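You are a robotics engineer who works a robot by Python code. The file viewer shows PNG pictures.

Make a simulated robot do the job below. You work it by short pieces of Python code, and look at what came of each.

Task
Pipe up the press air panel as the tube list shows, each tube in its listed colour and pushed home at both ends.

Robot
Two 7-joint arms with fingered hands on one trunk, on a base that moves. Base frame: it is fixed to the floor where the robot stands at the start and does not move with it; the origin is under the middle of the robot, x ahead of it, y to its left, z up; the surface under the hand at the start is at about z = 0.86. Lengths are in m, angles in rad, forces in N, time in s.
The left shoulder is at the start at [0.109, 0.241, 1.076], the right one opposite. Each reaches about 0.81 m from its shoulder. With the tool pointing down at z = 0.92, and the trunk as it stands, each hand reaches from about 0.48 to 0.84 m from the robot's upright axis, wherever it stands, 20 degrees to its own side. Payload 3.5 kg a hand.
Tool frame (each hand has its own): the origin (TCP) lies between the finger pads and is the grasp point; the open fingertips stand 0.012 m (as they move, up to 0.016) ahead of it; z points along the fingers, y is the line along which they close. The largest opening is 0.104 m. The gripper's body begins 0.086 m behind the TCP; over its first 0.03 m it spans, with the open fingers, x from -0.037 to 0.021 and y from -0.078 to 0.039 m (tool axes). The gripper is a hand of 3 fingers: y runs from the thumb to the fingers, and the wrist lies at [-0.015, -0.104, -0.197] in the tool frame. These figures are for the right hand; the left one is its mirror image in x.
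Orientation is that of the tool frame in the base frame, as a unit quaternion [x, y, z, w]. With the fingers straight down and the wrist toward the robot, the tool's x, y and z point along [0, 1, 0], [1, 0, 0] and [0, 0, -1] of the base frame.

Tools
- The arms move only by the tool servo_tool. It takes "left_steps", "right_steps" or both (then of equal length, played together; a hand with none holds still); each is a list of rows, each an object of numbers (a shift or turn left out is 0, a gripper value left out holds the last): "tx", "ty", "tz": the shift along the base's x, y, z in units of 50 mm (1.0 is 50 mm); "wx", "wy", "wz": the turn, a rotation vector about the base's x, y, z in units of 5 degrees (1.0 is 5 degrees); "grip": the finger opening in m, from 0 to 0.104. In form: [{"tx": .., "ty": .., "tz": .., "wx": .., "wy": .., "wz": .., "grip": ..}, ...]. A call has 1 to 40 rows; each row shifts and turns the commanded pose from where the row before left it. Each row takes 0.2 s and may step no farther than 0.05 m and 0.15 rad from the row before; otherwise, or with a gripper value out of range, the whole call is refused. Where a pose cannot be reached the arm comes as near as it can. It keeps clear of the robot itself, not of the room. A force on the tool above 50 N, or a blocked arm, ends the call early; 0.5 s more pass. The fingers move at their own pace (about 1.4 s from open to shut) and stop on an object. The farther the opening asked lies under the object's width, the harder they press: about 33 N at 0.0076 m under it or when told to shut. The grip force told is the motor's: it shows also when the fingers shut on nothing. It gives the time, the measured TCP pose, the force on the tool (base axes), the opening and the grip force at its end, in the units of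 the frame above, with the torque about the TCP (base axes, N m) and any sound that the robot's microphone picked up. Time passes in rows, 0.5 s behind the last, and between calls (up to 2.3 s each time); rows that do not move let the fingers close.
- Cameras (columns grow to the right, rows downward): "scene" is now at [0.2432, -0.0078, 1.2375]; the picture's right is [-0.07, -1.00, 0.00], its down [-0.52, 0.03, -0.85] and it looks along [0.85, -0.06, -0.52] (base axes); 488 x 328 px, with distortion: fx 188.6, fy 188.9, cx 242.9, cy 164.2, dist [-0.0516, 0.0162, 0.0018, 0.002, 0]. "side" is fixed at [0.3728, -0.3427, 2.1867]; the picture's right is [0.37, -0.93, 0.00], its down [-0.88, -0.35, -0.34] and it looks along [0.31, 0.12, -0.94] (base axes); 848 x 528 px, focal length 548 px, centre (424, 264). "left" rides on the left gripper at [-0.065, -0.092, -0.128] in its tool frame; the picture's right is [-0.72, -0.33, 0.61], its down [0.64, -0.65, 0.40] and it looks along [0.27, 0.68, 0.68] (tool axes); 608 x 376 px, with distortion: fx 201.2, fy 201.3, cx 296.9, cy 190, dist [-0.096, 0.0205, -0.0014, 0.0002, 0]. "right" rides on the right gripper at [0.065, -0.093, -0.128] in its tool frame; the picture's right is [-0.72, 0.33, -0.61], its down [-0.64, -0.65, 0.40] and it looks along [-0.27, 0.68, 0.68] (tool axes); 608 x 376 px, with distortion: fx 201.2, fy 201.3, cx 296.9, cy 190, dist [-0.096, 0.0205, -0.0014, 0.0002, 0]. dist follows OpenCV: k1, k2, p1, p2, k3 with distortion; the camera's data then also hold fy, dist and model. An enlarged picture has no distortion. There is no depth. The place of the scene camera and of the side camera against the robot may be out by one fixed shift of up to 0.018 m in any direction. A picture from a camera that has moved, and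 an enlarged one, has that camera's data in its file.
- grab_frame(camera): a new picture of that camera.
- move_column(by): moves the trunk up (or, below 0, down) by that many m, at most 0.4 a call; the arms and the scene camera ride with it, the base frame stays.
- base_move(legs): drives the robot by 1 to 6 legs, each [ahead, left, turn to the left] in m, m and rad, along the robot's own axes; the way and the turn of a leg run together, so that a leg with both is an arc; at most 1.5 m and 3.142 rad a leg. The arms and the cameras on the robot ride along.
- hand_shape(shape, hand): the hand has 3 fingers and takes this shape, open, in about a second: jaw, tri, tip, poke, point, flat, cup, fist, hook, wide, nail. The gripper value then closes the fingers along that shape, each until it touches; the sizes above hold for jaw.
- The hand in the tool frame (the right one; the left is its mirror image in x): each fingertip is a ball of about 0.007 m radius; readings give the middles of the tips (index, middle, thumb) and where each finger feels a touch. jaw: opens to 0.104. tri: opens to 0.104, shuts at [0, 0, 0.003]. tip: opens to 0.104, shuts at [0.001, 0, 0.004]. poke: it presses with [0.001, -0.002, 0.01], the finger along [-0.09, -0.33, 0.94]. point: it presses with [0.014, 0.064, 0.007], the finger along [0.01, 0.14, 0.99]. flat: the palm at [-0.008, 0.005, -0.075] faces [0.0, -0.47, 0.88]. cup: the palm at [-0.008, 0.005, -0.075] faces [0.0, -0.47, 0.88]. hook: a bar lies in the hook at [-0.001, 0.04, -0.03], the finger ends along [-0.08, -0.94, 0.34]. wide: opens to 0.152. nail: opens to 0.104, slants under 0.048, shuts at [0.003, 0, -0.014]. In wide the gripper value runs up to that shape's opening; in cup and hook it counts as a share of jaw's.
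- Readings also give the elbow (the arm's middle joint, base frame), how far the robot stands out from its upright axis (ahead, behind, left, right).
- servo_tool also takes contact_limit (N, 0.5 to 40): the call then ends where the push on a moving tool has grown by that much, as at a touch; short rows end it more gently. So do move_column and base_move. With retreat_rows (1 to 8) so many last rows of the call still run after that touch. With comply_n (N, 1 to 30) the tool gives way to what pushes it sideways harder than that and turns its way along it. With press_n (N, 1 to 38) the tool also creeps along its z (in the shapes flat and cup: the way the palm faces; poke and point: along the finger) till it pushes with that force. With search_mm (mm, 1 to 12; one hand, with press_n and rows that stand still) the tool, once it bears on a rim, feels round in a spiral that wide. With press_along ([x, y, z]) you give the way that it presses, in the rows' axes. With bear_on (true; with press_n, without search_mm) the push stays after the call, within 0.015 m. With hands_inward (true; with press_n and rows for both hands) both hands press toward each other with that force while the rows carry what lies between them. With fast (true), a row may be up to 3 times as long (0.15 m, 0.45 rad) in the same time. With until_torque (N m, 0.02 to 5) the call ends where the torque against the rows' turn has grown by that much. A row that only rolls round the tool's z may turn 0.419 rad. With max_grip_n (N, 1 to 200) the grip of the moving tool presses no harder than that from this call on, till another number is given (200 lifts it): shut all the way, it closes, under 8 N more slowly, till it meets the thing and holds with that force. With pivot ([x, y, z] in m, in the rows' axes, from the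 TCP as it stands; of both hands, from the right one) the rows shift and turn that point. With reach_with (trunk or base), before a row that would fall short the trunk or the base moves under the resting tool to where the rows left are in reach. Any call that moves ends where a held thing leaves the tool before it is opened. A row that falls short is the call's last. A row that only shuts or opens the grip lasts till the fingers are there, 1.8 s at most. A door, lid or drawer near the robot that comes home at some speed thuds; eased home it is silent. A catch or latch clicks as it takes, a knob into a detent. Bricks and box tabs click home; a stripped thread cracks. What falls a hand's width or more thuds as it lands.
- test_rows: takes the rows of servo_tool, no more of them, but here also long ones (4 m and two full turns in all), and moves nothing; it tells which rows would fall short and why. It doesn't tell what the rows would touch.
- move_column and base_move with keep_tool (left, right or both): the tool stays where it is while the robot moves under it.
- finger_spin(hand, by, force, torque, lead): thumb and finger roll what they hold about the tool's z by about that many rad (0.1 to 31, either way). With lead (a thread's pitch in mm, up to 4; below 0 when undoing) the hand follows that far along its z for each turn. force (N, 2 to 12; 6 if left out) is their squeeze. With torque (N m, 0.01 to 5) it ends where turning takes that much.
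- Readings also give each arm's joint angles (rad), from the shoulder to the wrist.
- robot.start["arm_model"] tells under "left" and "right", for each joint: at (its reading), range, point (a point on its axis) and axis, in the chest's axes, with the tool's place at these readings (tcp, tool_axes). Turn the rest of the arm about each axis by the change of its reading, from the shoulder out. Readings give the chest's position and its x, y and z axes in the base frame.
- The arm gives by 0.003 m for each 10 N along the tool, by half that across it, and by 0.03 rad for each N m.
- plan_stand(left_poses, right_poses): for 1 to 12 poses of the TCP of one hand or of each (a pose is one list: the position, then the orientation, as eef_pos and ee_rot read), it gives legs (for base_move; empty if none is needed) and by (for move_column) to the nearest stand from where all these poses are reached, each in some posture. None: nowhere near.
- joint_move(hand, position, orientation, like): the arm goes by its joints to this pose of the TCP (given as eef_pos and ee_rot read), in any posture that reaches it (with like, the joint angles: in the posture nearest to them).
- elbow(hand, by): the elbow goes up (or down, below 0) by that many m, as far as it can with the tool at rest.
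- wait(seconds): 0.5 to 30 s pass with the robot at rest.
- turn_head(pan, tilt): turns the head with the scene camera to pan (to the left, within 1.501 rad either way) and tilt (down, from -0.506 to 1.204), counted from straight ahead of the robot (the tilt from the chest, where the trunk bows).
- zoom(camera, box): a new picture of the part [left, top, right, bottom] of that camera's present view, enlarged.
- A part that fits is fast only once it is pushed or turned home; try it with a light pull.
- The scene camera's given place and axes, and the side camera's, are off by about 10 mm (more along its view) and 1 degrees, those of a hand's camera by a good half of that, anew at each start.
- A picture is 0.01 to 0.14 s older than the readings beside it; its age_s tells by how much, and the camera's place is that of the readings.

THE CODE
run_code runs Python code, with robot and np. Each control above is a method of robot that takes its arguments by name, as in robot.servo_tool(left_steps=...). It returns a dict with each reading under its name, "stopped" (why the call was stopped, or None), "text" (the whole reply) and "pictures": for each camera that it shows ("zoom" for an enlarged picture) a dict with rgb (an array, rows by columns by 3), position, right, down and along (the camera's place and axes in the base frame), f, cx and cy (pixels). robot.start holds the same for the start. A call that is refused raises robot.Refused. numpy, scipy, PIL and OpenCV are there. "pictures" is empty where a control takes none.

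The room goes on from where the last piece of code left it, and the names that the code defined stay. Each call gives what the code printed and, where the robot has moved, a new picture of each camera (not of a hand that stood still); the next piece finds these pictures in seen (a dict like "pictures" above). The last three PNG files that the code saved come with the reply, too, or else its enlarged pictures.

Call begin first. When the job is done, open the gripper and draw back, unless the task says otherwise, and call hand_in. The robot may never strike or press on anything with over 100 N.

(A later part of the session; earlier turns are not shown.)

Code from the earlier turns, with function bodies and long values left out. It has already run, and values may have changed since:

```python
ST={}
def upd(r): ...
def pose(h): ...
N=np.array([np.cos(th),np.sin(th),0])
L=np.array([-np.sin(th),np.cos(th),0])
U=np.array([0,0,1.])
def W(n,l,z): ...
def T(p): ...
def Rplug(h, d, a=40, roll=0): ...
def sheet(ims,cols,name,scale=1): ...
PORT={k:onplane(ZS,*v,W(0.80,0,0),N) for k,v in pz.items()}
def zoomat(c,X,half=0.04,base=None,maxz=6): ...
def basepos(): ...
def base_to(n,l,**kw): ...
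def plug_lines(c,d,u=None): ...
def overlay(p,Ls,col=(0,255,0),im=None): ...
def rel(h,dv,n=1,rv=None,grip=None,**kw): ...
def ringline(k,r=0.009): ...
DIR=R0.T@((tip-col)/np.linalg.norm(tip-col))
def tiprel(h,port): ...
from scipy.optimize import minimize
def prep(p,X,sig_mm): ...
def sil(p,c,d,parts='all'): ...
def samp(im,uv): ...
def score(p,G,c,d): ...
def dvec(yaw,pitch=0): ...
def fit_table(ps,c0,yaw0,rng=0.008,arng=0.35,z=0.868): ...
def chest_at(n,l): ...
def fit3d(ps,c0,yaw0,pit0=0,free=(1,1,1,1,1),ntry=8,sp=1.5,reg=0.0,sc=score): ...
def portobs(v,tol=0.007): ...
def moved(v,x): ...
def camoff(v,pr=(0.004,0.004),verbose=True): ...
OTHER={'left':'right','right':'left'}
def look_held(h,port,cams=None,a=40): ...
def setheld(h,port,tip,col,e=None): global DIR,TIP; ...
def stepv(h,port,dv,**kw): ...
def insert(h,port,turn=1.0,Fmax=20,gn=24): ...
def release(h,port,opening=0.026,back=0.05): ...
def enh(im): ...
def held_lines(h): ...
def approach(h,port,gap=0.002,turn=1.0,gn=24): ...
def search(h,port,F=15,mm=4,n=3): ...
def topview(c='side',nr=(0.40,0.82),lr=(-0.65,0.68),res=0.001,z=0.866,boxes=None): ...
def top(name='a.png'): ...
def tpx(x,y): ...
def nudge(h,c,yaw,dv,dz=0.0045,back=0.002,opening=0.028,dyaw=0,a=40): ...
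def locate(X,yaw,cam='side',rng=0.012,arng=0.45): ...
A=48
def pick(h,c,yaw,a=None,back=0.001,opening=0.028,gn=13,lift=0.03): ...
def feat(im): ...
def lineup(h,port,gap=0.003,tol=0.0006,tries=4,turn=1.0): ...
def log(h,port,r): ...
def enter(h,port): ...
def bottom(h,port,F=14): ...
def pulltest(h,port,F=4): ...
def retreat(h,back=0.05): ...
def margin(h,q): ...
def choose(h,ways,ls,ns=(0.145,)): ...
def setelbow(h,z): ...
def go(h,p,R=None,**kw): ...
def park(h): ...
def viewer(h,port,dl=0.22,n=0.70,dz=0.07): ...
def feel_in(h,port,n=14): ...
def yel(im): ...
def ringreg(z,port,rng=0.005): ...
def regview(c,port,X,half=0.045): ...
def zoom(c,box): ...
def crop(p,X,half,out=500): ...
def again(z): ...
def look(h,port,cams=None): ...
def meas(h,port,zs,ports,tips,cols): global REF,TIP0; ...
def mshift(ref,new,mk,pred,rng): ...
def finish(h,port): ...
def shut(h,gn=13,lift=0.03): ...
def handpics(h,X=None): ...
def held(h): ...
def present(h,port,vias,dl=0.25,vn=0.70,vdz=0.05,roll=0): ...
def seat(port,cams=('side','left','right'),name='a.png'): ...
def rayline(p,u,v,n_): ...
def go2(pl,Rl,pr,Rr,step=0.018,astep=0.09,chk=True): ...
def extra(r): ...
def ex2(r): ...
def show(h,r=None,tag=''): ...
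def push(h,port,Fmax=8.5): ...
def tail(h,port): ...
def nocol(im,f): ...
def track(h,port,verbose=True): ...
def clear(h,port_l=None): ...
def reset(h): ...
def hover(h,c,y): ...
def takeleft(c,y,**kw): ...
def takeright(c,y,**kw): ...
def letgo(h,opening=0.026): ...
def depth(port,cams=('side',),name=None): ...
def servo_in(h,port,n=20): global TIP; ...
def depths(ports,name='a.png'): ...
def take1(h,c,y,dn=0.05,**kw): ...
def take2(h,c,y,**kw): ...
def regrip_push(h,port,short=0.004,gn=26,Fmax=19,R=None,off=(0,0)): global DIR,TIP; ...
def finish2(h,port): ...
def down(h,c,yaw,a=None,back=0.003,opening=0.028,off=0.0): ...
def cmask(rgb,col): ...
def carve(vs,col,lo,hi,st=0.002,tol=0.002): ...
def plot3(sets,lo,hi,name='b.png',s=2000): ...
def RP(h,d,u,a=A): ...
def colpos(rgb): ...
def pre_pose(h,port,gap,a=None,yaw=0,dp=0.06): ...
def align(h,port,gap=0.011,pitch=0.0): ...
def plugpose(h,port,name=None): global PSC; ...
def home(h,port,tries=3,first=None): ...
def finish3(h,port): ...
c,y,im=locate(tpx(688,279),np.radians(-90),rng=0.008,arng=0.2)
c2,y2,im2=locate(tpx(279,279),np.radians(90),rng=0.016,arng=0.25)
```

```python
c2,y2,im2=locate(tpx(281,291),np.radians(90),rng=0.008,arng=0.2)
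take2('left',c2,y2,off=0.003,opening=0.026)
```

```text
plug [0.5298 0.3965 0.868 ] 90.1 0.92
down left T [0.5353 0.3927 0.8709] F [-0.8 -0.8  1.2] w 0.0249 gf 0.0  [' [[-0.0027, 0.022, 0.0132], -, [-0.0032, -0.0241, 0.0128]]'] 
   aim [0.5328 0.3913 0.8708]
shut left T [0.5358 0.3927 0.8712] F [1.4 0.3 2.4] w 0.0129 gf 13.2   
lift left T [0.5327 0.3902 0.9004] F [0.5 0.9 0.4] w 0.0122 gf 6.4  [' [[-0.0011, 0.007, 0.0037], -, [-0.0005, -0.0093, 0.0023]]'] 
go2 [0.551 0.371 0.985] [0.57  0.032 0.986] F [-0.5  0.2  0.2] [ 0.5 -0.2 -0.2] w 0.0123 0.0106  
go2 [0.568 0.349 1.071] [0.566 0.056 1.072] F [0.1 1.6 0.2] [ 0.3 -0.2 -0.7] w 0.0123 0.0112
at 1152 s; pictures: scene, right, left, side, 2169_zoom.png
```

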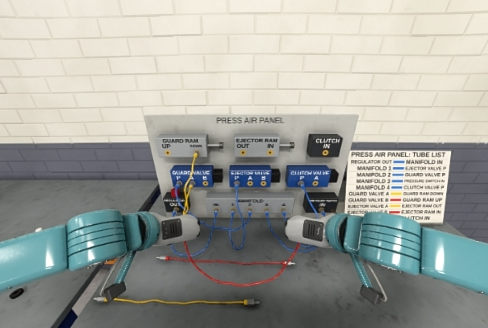

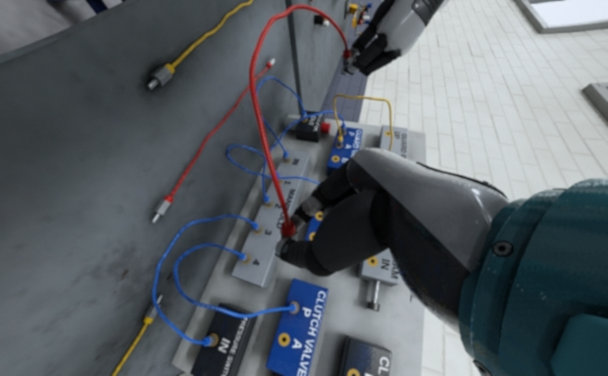

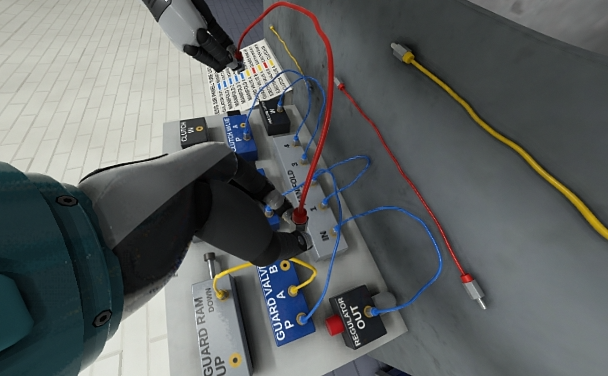

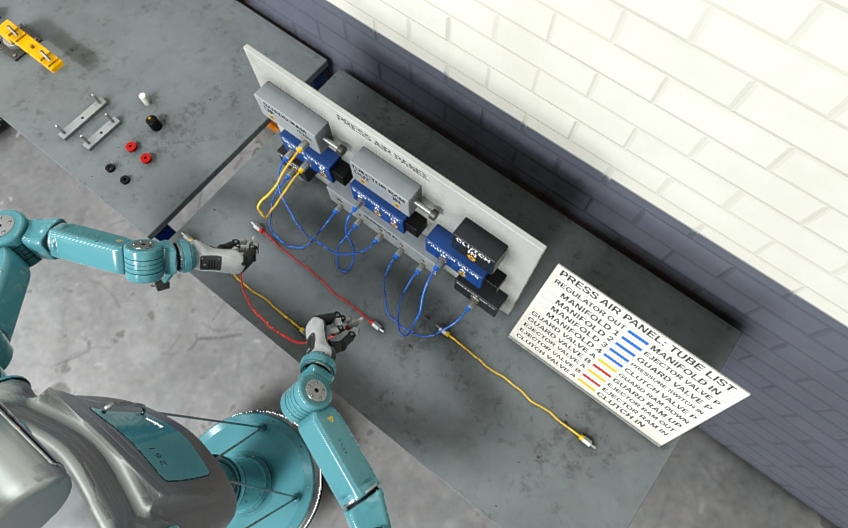

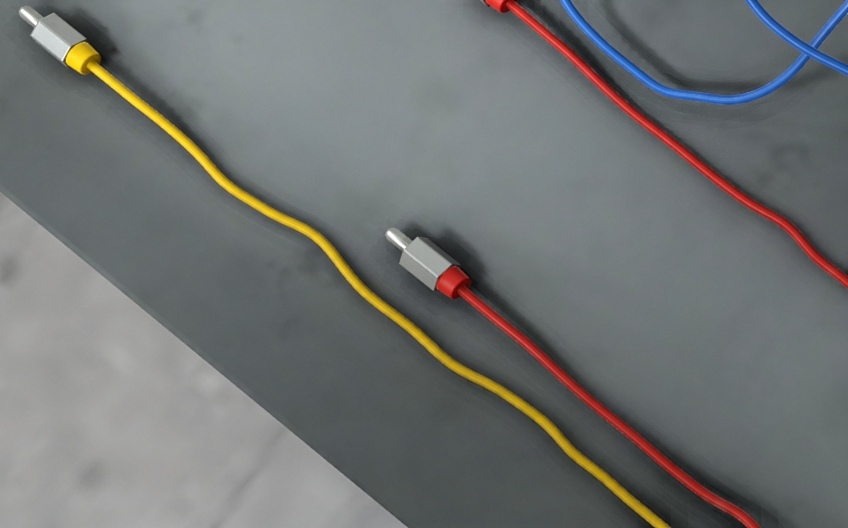

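```python
X=W(0.69,0.37,1.09)
vs=[crop(zoomat(c,X,0.14),X,0.14,600) for c in ('scene','side','right')]
g,tot=carve(vs,'y',(0.58,0.30,0.96),(0.78,0.45,1.20),tol=0.003)
plot3([(g[tot<0.003],(230,170,0))],(0.56,0.24,0.95),(0.81,0.50,1.20))
base_to(0.04,0.43);held('left');held('right')
go2(W(0.575,0.58,1.14),Rplug('left',N+0.1*L,A),W(0.575,0.285,1.10),Rplug('right',N,A))
base_to(0.145,0.43);held('left');held('right');print(ST['left_gripper_width'],ST['right_gripper_width'])
```

```text
base (array([0.0403, 0.4318]), -0.006000000000000005) None []
go2 [0.577 0.582 1.14 ] [0.573 0.284 1.1  ] F [-0.8 -0.6  0.1] [ 0.1  0.7 -0.2] w 0.0123 0.0123  
base (array([0.139 , 0.4298]), 0.0020000000000000018) None []
0.0124 0.0123
at 1158 s; pictures: scene, right, left, side, b.png
```

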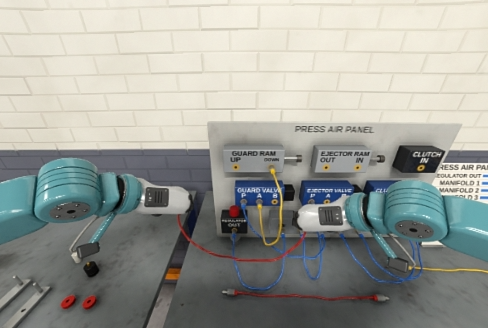

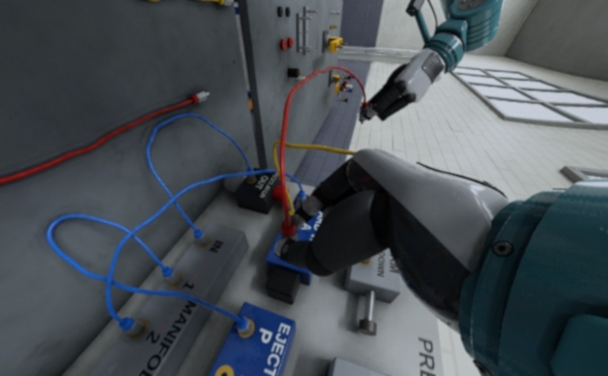

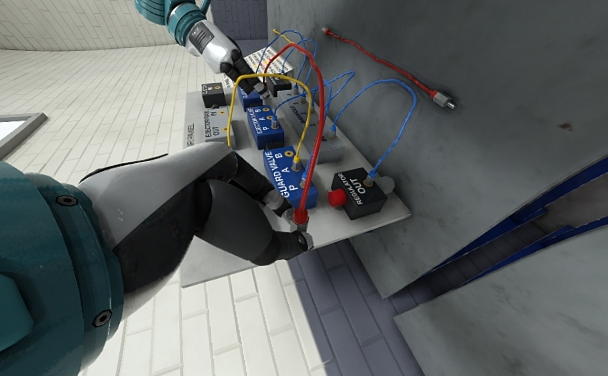

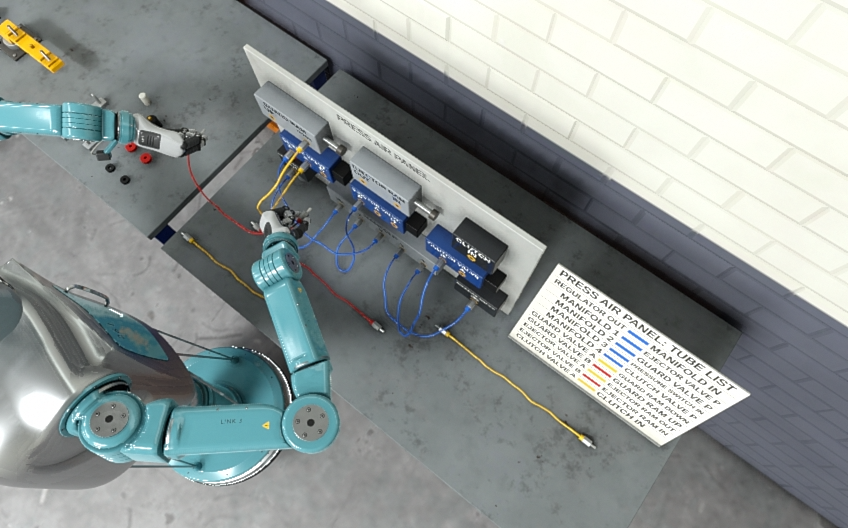

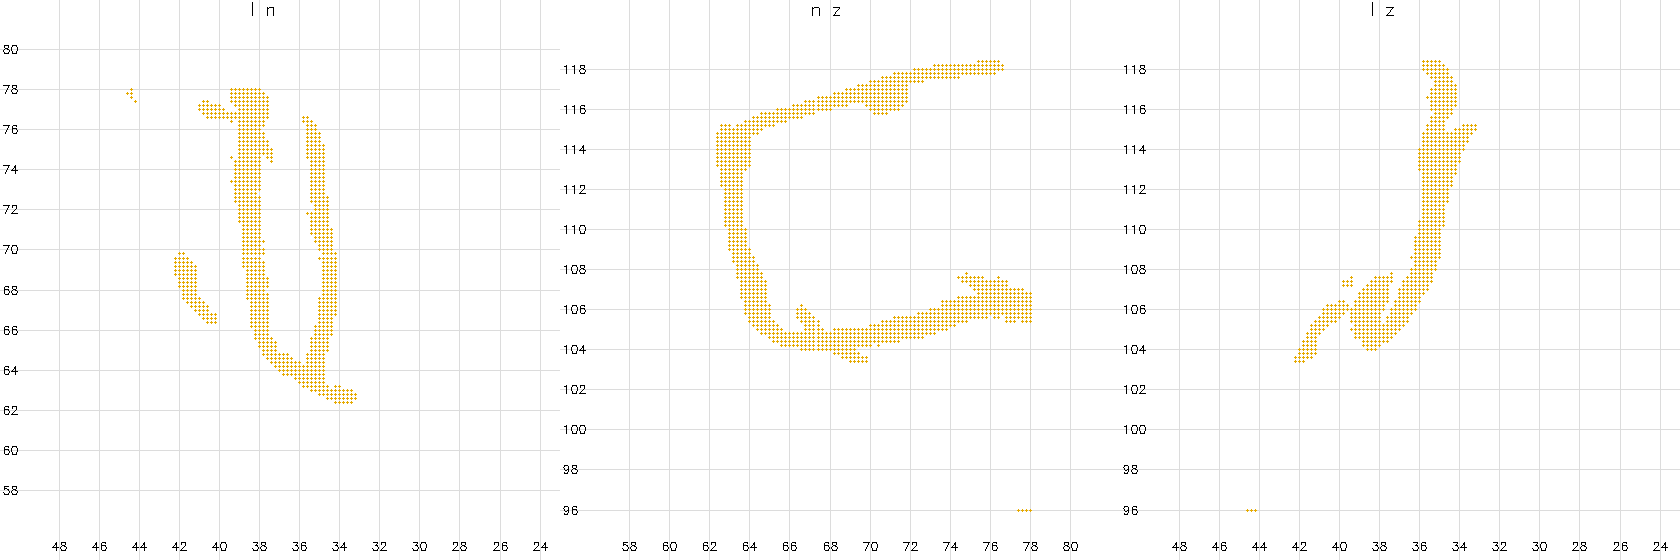

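```python
p1,R1=pre_pose('right','GB',0.012)
go2(W(0.67,0.555,1.125),Rplug('left',N+0.1*L,A),W(0.72,0.295,1.07),R1,step=0.012)
go2(W(0.67,0.555,1.125),Rplug('left',N+0.1*L,A),p1-0.018*N,R1,step=0.008)
go('right',p1,R1,step=0.006);r=upd(robot.wait(seconds=0.8));show('right',r);zs=look('right','GB')
```

```text
go2 [0.669 0.553 1.125] [0.72  0.294 1.069] F [ 0.3  0.2 -0.2] [0.1 1.  0.2] w 0.0124 0.0113  
go2 [0.67  0.557 1.125] [0.742 0.337 1.066] F [0.3 0.8 0.2] [-0.   0.4 -0.1] w 0.0118 0.0107  
 right T [0.7616 0.3394 1.0624] F [-0.2 -0.1  0.5] w 0.0107 gf 5.8
at 1163 s; pictures: scene, right, left, side, a.png
```

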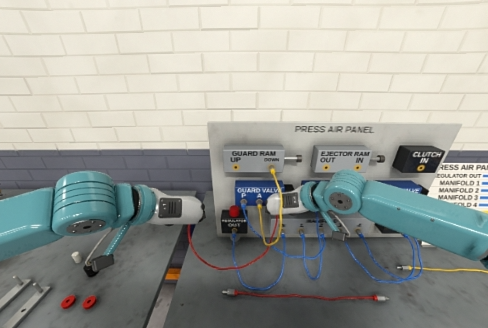

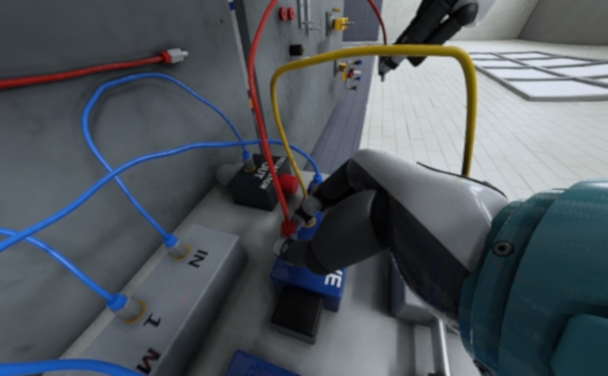

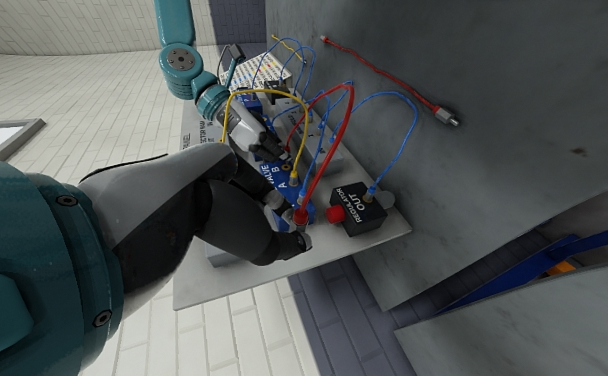

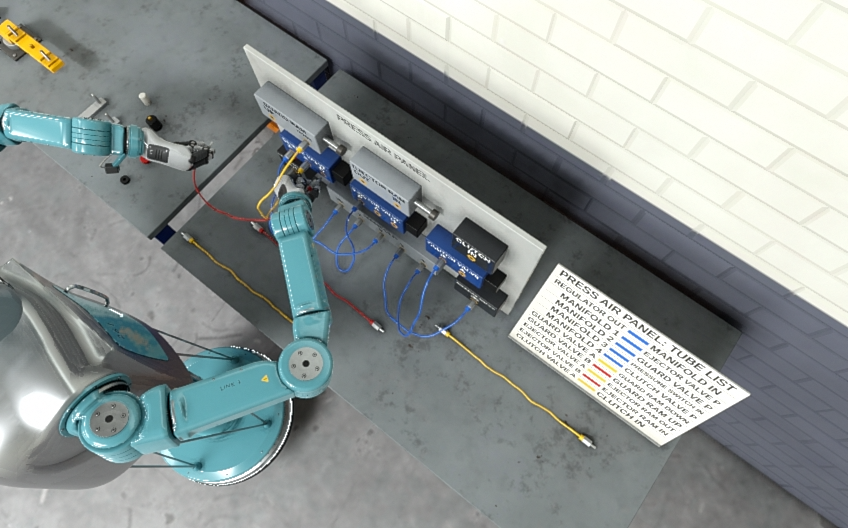

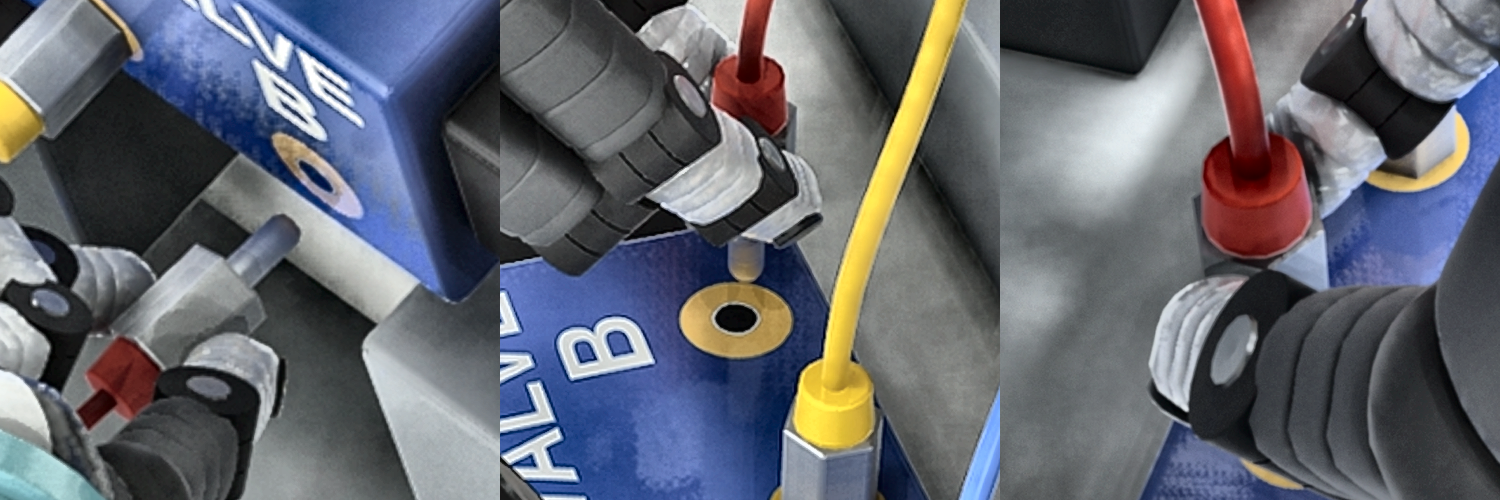

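```python
def tilt(h):
    td=T(pose(h)[1]@DIR);return np.degrees([np.arctan2(td[1],td[0]),np.arcsin(td[2])])
def enter(h,port,lim=(5.5,3.5)):
    global zs
    y,p=tilt(h)
    if abs(y)>lim[0] or abs(p)>lim[1]: print('aligning');zs=align(h,port,pitch=-0.5);return None
    if not servo_in(h,port): print('not entered');look(h,port);return False
    s=push(h,port);t,sc=track(h,port);tr=tiprel(h,port);print('push',s)
    if s in('stop','rim') or (s!='snap' and (tr[0]<0.009 or (sc>0.45 and t[0]<0.007))): look(h,port);return False
    ok=finish3(h,port);seat(port,name='b.png');return ok
meas('right','GB',zs,[(317,177),(236,318),None],[(290,224),(246,272),None],[(108,396),(250,73),(251,170)])
print(enter('right','GB'))
```

```text
tip-port [-0.0087 -0.0013 -0.0021] len 0.0418 yaw,pitch [-2.5 -1.2] TIP [-0.0191 -0.0023  0.023 ] (array([0.0001, 0.0001]), array([0.0004, 0.0006, 0.0006]))
   seen [-8.7 -1.3 -2. ] read [-8.7 -1.3 -2.1] 1.0 0.0 Fn -0.2 0.0107
   seen [-2.  -0.5  0.1] read [-2.3 -1.   1.3] 0.68 0.1 Fn 0.4 0.0114
   seen [-0.  -0.7 -0. ] read [-0.1 -0.6  1.9] 0.67 0.0 Fn -0.7 0.0113
   seen [-1.4  0.9  0.5] read [-3.4  0.4  1.5] 0.64 0.2 Fn 0.4 0.0113
   seen [-3.1 -0.3  0.1] read [-4.3  0.1  1.1] 0.78 0.1 Fn -0.7 0.0108
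   seen [-2.1 -0.7 -0.1] read [-2.7 -1.   0.7] 0.85 0.1 Fn 0.1 0.0098
   seen [-1.   0.5  0.8] read [-1.7 -0.2  1.6] 0.73 0.2 Fn -0.3 0.0098
   seen [-1.6 -0.2  0.3] read [-1.9 -0.2  1.5] 0.83 0.0 Fn -0.4 0.0098
   seen [-0.4 -0.2  0.1] read [-0.2  0.1  0.8] 0.84 0.2 Fn -0.7 0.0098
   seen [ 1.3 -0.1 -0.3] read [0.9 1.1 0.2] 0.84 0.1 Fn 0.6 0.0098
   seen [ 3.1  0.4 -0. ] read [2.6 1.3 1. ] 0.72 0.3 Fn -1.4 0.0098
   seen [4.1 0.8 0.1] read [4.6 1.6 1.4] 0.67 0.5 Fn -1.8 0.0105
   [ 8.  -0.8 -1.2] [-3.9 -0.1  0.1] 0.0103 14.7  
   [ 8.5 -0.7 -1.1] [-7.5  0.2  0. ] 0.0104 14.9  
   [ 7.6 -0.2 -1.4] [-10.2  -1.1   0.5] 0.0104 15.3  
   seen [ 9.3  0.5 -0.4] read [ 7.6 -0.2 -1.4] 0.43 0.5 Fn -10.2 0.0104
push short
False
at 1173 s; pictures: scene, right, side, a.png
```

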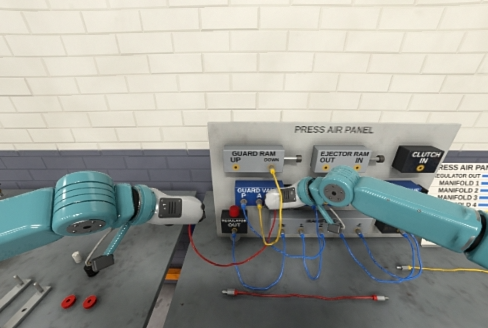

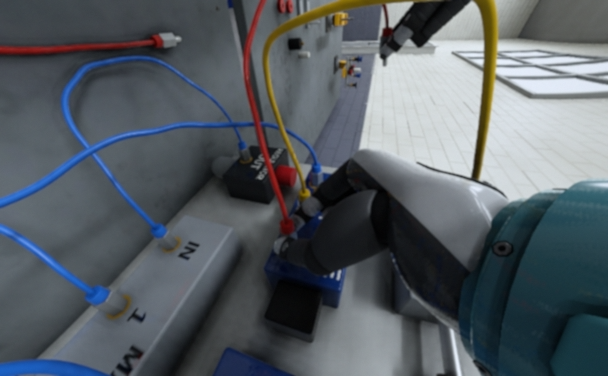

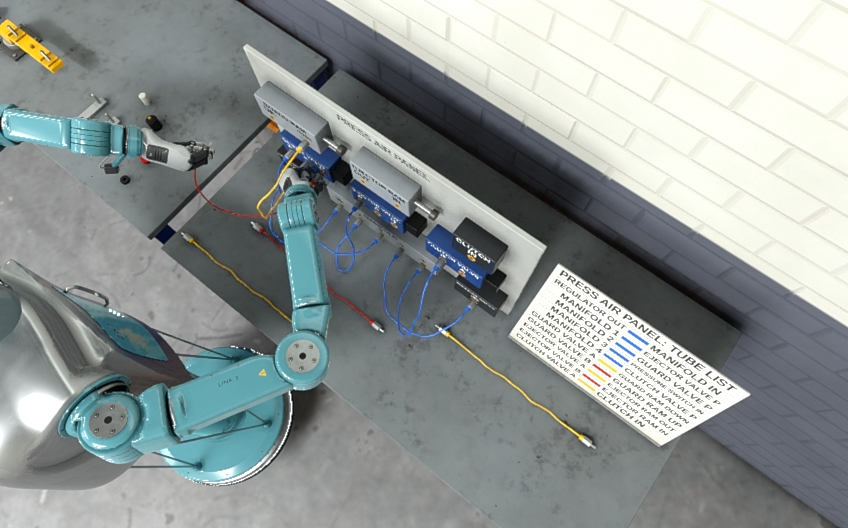

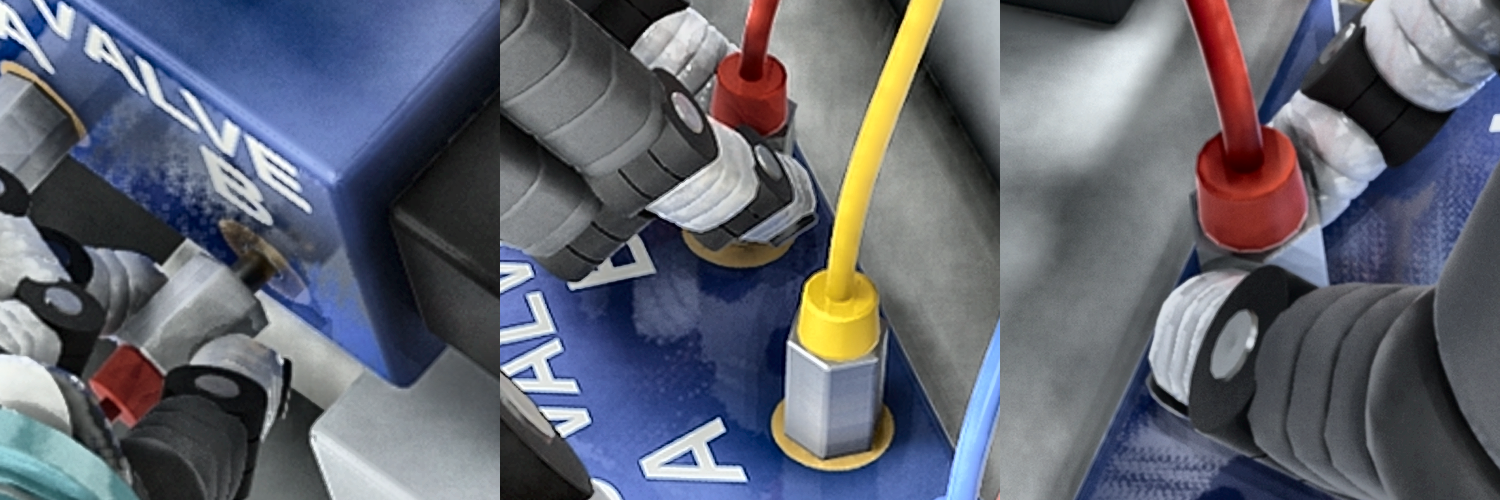

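```python
def more(h,port,F=12.5):
    for i in range(3):
        if T(ST[h+'_ft_force'])[0]<-F: break
        r=rel(h,0.0015*N,1);log(h,port,r)
        if r['stopped']: break
more('right','GB');print(finish3('right','GB'));_=seat('GB',name='b.png')
```

```text
[10.5  0.1 -0.6] [-11.6  -1.   -1.1] 0.0103 15.3  
   [10.2 -0.1 -2.6] [-12.7  -1.7   0.8] 0.0104 15.0  
open right T [0.7785 0.341  1.0645] F [ 0.6 -0.2 -0.7] w 0.0251 gf 0.0   
   short 5.2 yaw -3.0 pitch 1.4 collar off [ 1.6 -0.8] [0.69, 0.73, 0.66]
shut right T [0.7677 0.3379 1.0591] F [-3.8 -1.1 -0.4] w 0.0047 gf 19.9   
level right T [0.7677 0.3383 1.0604] F [-3.4 -0.6 -2.3] w 0.0 gf 26.0   
   [ 7.3 -2.6 -2.6] [-9.1 -3.3 -2.9] 0.0 25.9  
   [ 7.8 -3.  -2.8] [-11.9  -2.9  -1.7] 0.0 26.8  
   [ 8.  -3.2 -3.3] [-14.7  -4.2  -1.3] 0.0 26.3  
   [ 8.7 -3.2 -3.3] [-20.3  -3.5  -0.5] 0.0 26.0  
no snap
open right T [0.7631 0.3359 1.0613] F [-0.2 -0.1 -0.1] w 0.0275 gf 0.0   
   short 5.9 yaw 0.4 pitch -1.7 collar off [-0.2  1. ] [0.64, 0.75, 0.67]
shut right T [0.7666 0.3385 1.0648] F [-1.2  0.4 -1. ] w 0.0072 gf 11.4   
level right T [0.7669 0.3382 1.0651] F [-0.6  0.2 -0.2] w 0.0097 gf 11.6   
   [ 8.4  1.1 -0.5] [-5.   0.4  0.5] 0.01 20.3  
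   [ 8.6  1.6 -0.8] [-7.1 -0.3 -0.9] 0.0084 26.3  
   [10.   1.2 -1.4] [-9.6  0.  -0.6] 0.0084 26.4  
   [10.4  0.9 -1.5] [-9.3  0.5  0.6] 0.0084 25.8  
   [12.2  1.7 -2.2] [-12.9  -0.5   0.3] 0.0085 25.8  
   [15.8  1.3 -2. ] [-10.1   0.9  -0.3] 0.0082 25.5  ['heard: snap']
   [15.9  1.3 -2. ] [-12.1  -0.8  -1.1] 0.0083 26.0  
   [16.1  1.4 -2. ] [-15.1  -1.3  -0.1] 0.0083 26.0  
open right T [0.7725 0.339  1.0643] F [ 0.4  0.9 -0.1] w 0.0285 gf 0.0   
   pull [(-0.3, 2.5), (-0.8, 4.8)]  
back right T [0.7455 0.3392 1.1074] F [ 0.3 -1.2 -0.2] w 0.0236 gf 0.1   
True
at 1210 s; pictures: scene, right, side, c.png, b.png
```

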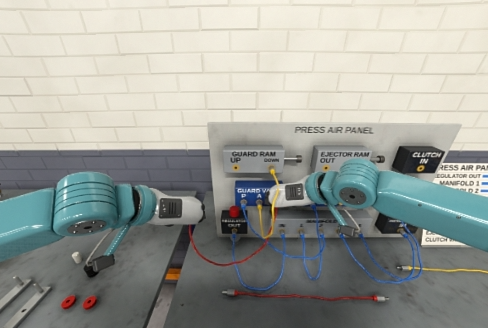

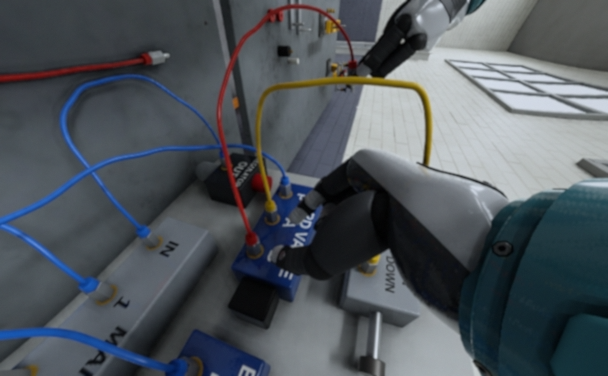

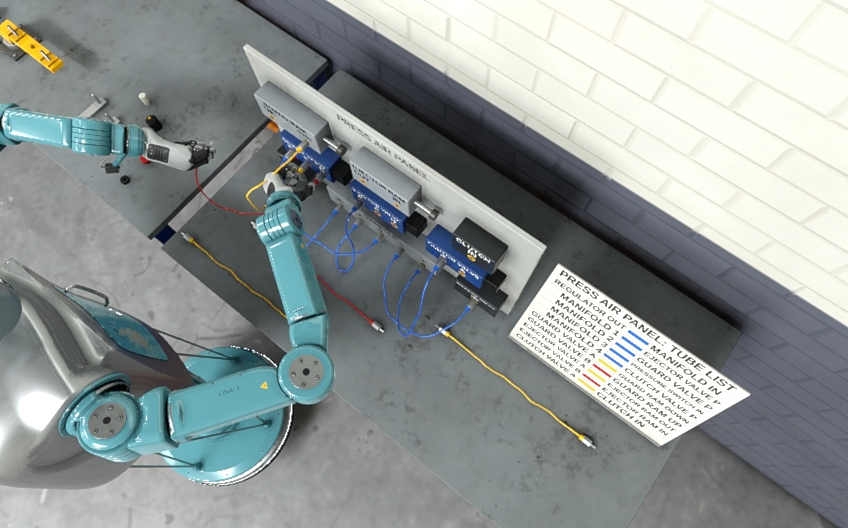

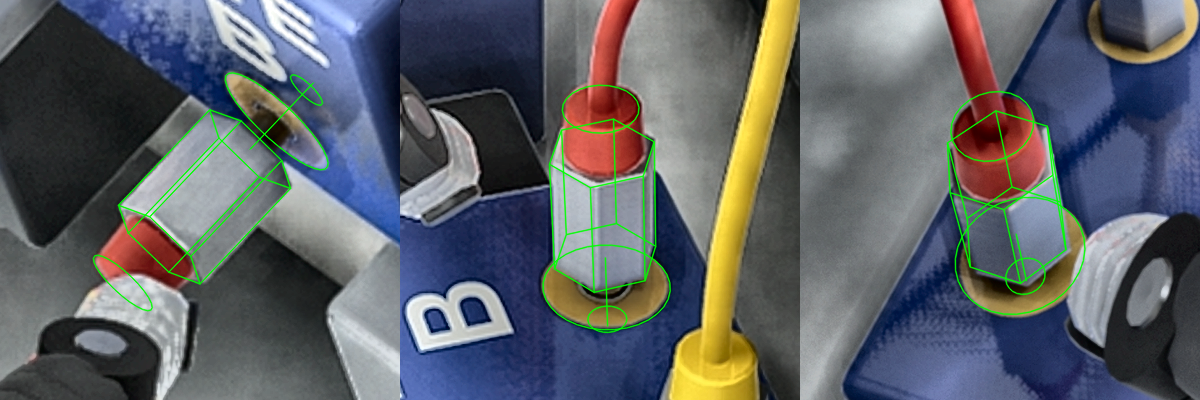

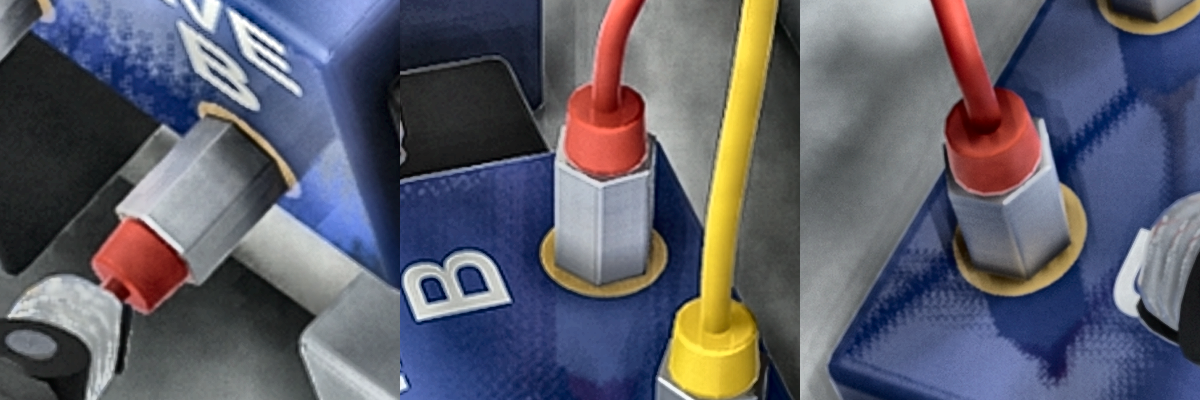

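```python
go('right',W(0.725,0.26,1.125),Rplug('right',N,A),step=0.012)
go('right',W(0.70,0.215,1.26),Rplug('right',N,A),step=0.02);held('left')
p1,R1=pre_pose('left','GUP',0.012,dp=0.10)
go('left',W(0.70,0.47,1.185),R1,step=0.012);held('left')
go('left',p1-0.018*N,R1,step=0.01);go('left',p1,R1,step=0.006);r=upd(robot.wait(seconds=0.8));show('left',r);zs=look('left','GUP')
```

```text
left T [0.7604 0.4545 1.1858] F [ 0.3 -0.1 -0.4] w 0.0116 gf 5.6
at 1219 s; pictures: scene, right, left, side, a.png
```

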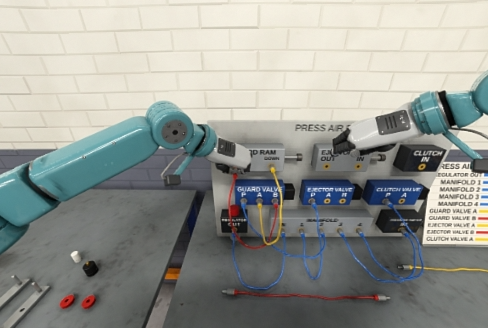

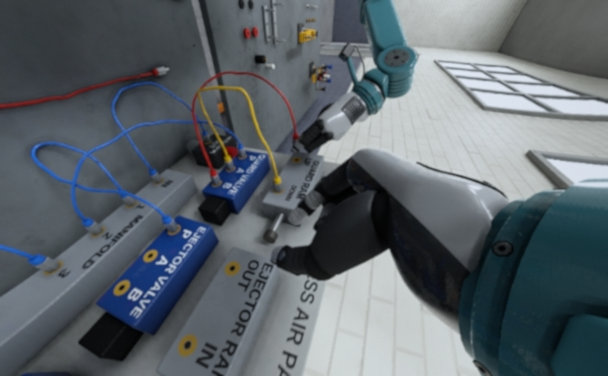

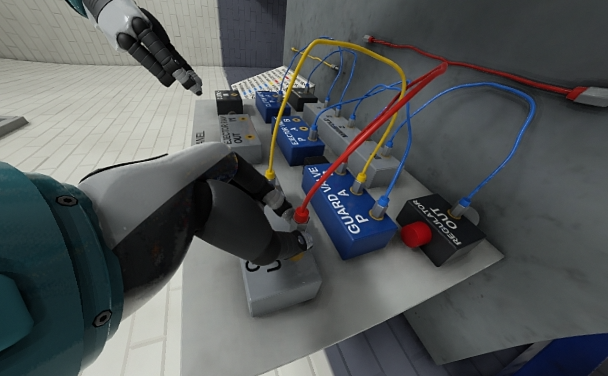

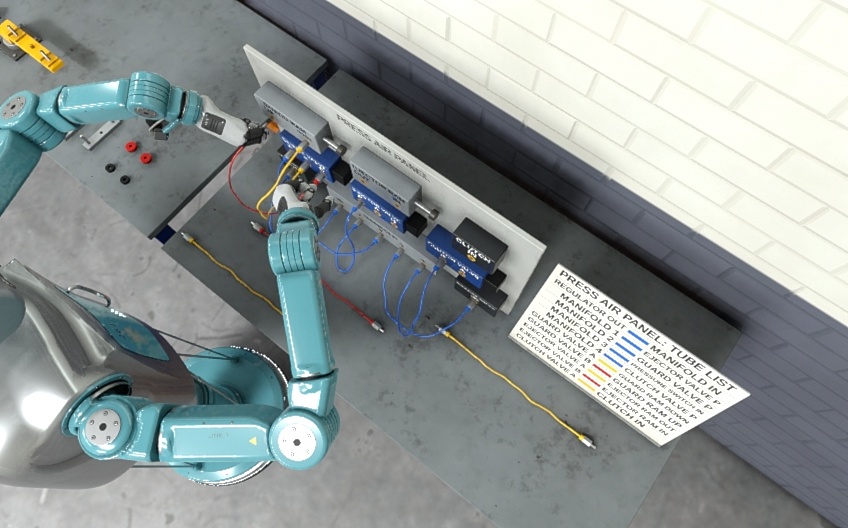

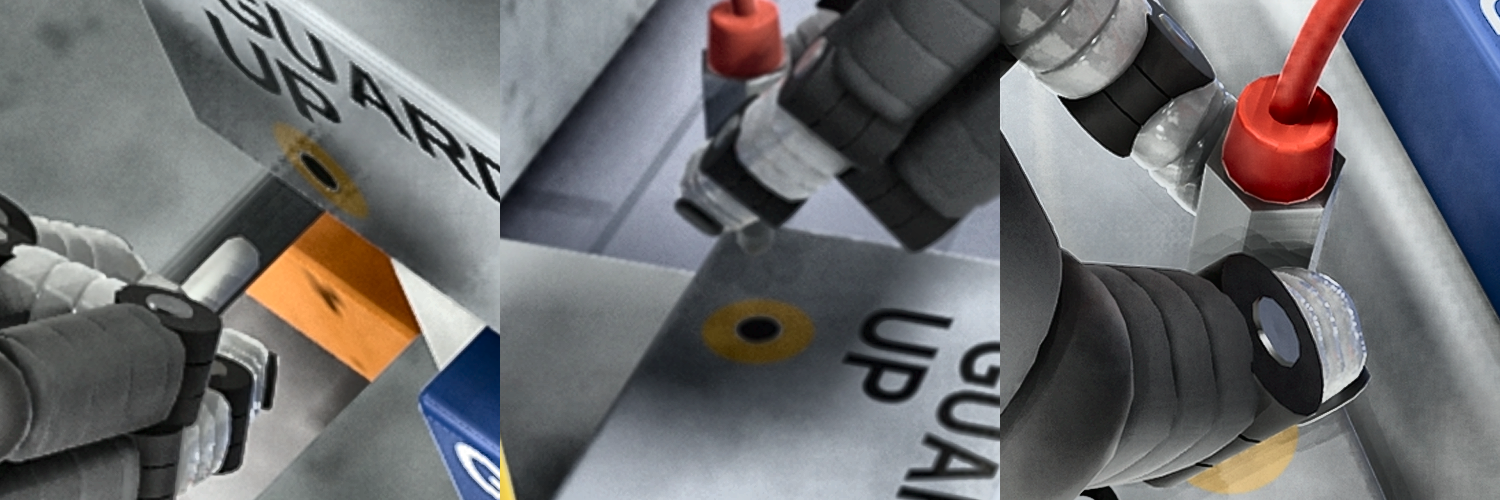

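```python
def enter(h,port,lim=(5.5,3.0)):
    global zs
    y,p=tilt(h)
    if abs(y)>lim[0] or abs(p)>lim[1]: print('aligning');zs=align(h,port,pitch=-0.5);return None
    if not servo_in(h,port): print('not entered');look(h,port);return False
    s=push(h,port);print('push',s)
    if s=='short': more(h,port,11)
    t,sc=track(h,port);tr=tiprel(h,port)
    if s in('stop','rim') or (s!='snap' and (tr[0]<0.009 or (sc>0.45 and t[0]<0.007))): look(h,port);return False
    ok=finish3(h,port);seat(port,name='b.png');return ok
meas('left','GUP',zs,[(320,170),(258,328),None],[(248,247),(256,244),None],[None,(244,12),(289,110)])
print(enter('left','GUP'))
```

```text
tip-port [-0.0174 -0.0011  0.0005] len 0.0412 yaw,pitch [-1.1  2.5] TIP [0.014  0.0003 0.0177] (array([0.0001, 0.0001]), array([0.0006, 0.0006]))
   seen [-17.5  -1.2   0.5] read [-17.4  -1.1   0.5] 1.0 0.0 Fn 0.3 0.0116
   seen [-9.1 -0.2  0.3] read [-9.2  0.3 -0.2] 0.95 0.1 Fn -0.4 0.0116
   seen [-2.4 -0.2 -0. ] read [-2.  -0.3  0.1] 0.89 0.1 Fn -0.1 0.0116
   seen [-0.4 -0.5  0. ] read [ 0.1 -0.3 -0.1] 0.88 0.1 Fn -0.0 0.0116
   seen [ 2.4 -0.9 -0.2] read [ 3.5 -0.2  0.3] 0.8 0.1 Fn -0.5 0.0116
   seen [ 3.6 -0.5 -0.1] read [4.1 0.5 0.1] 0.78 0.1 Fn -0.3 0.0116
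   [ 6.5 -2.5 -0.2] [-3.9  1.   0.5] 0.0116 14.7  
   [ 8.4 -0.4 -0.4] [-4.3  1.6  0.2] 0.0111 15.0  
   [ 9.6 -1.7 -0.7] [-5.2  1.6  0. ] 0.0111 14.3  
   [ 9.9 -1.1 -0.1] [-7.2  0.9 -0.1] 0.0111 14.7  
   [11.9 -0.6 -0.4] [-8.4  1.6 -0.7] 0.0112 14.6  
   [12.1 -0.8 -0.5] [-13.2   2.    0.5] 0.0112 15.2  
push short
   seen [11.5 -0.7  0.7] read [12.1 -0.8 -0.5] 0.16 0.4 Fn -13.2 0.0112
open left T [0.787  0.4553 1.1852] F [ 0.2  0.1 -0.1] w 0.0254 gf 0.1   
   short 4.6 yaw 1.3 pitch 1.1 collar off [-0.7 -0.6] [0.56, 0.63, 0.69]
shut left T [0.7673 0.4555 1.183 ] F [-0.9 -0.1  0.5] w 0.0081 gf 11.9   
level left T [0.7673 0.455  1.1831] F [-0.8  0.1  0.8] w 0.0084 gf 11.5   
   [ 9.7 -0.3  0.3] [-4.   0.5 -0.1] 0.0085 21.9  
   [11.2 -0.6  0.1] [-7.7  0.2 -0.5] 0.0065 26.0  
   [10.7 -2.3  2.1] [-11.    1.1  -0.3] 0.0062 26.2  
   [12.3 -1.4  1.4] [-12.7   0.8   0.1] 0.0064 26.7  
   [16.5 -0.8  0.1] [-10.9   1.    0. ] 0.0064 26.0  ['heard: snap']
   [16.7 -0.9  0. ] [-13.2   0.6  -0.2] 0.0064 26.0  
   [16.9 -0.8  0. ] [-15.4   0.9   0.5] 0.0064 26.0  
open left T [0.771  0.4568 1.1824] F [-0.5  0.5 -0.6] w 0.0282 gf 0.1   
   pull [(-0.7, 1.4), (-1.2, 5.1)]  
back left T [0.7455 0.4556 1.2276] F [-0.8  0.6  0.6] w 0.0259 gf 0.1   
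True
at 1248 s; pictures: scene, left, side, c.png, b.png
```

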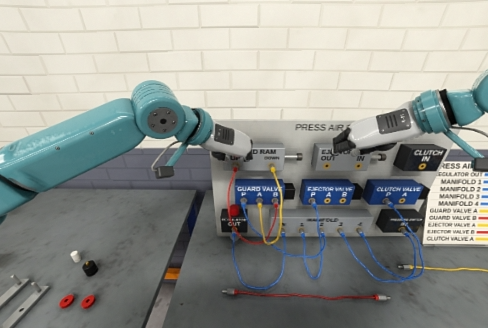

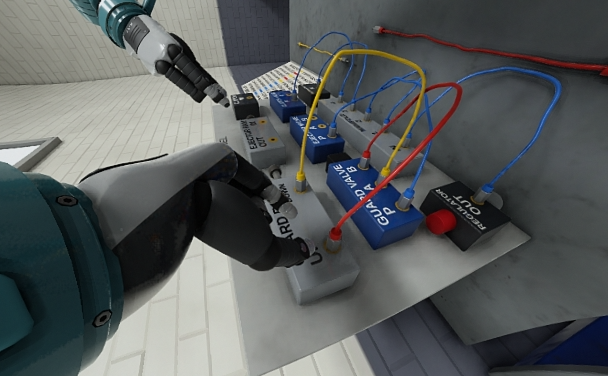

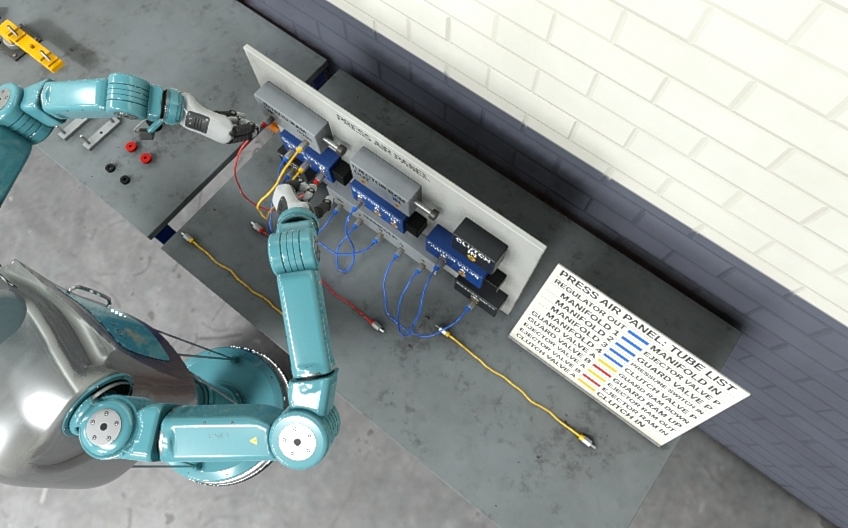

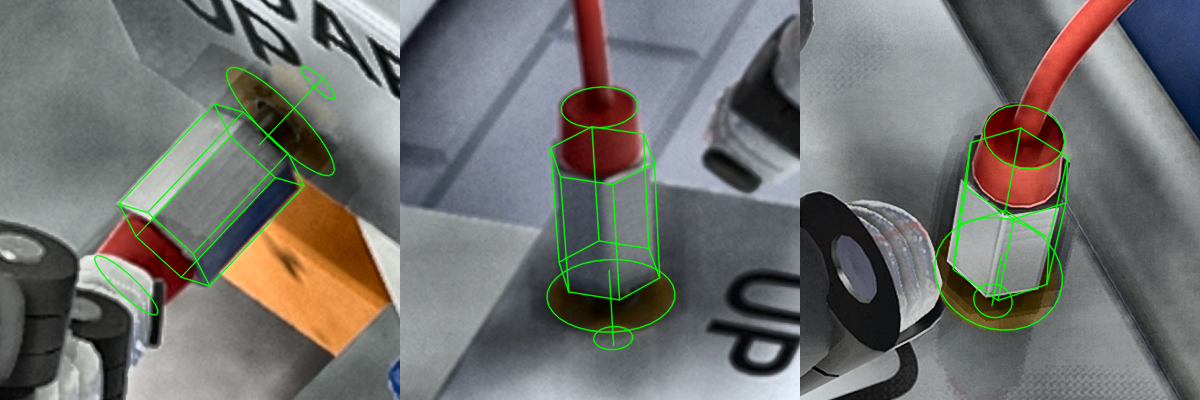

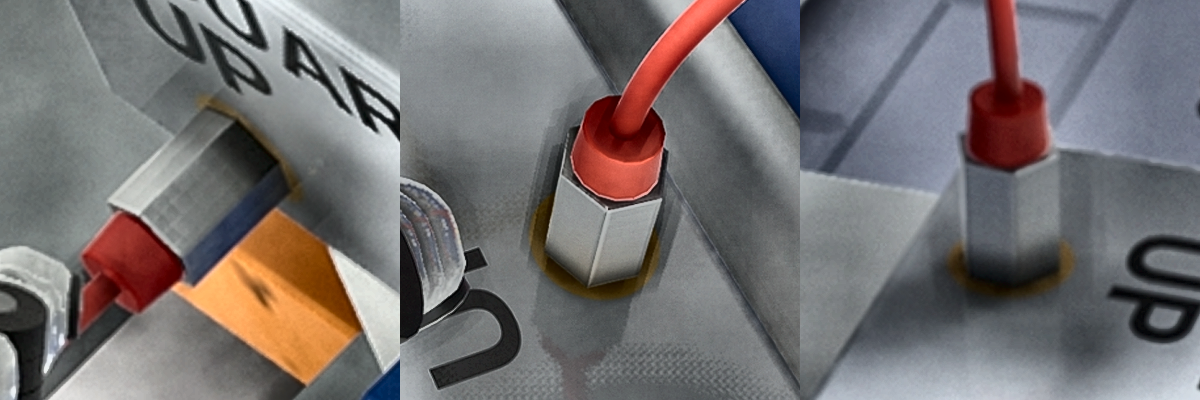

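```python
go('left',W(0.68,0.55,1.27),Rplug('left',N,A),step=0.02)
clear('left');clear('right')
base_to(0.0,0.39);top()
c,y,im=locate(tpx(499,315),np.radians(-90),rng=0.008,arng=0.2)
c2,y2,im2=locate(tpx(82,314),np.radians(90),rng=0.008,arng=0.2)
sheet([im,im2],2,'b.png')
```

```text
base (array([0.0026, 0.3871]), -0.0010000000000000009) None []
plug [0.5055 0.181  0.868 ] -89.6 1.03
plug [0.5067 0.595  0.868 ] 90.5 0.93
at 1264 s; pictures: scene, right, left, side, a.png, b.png
```

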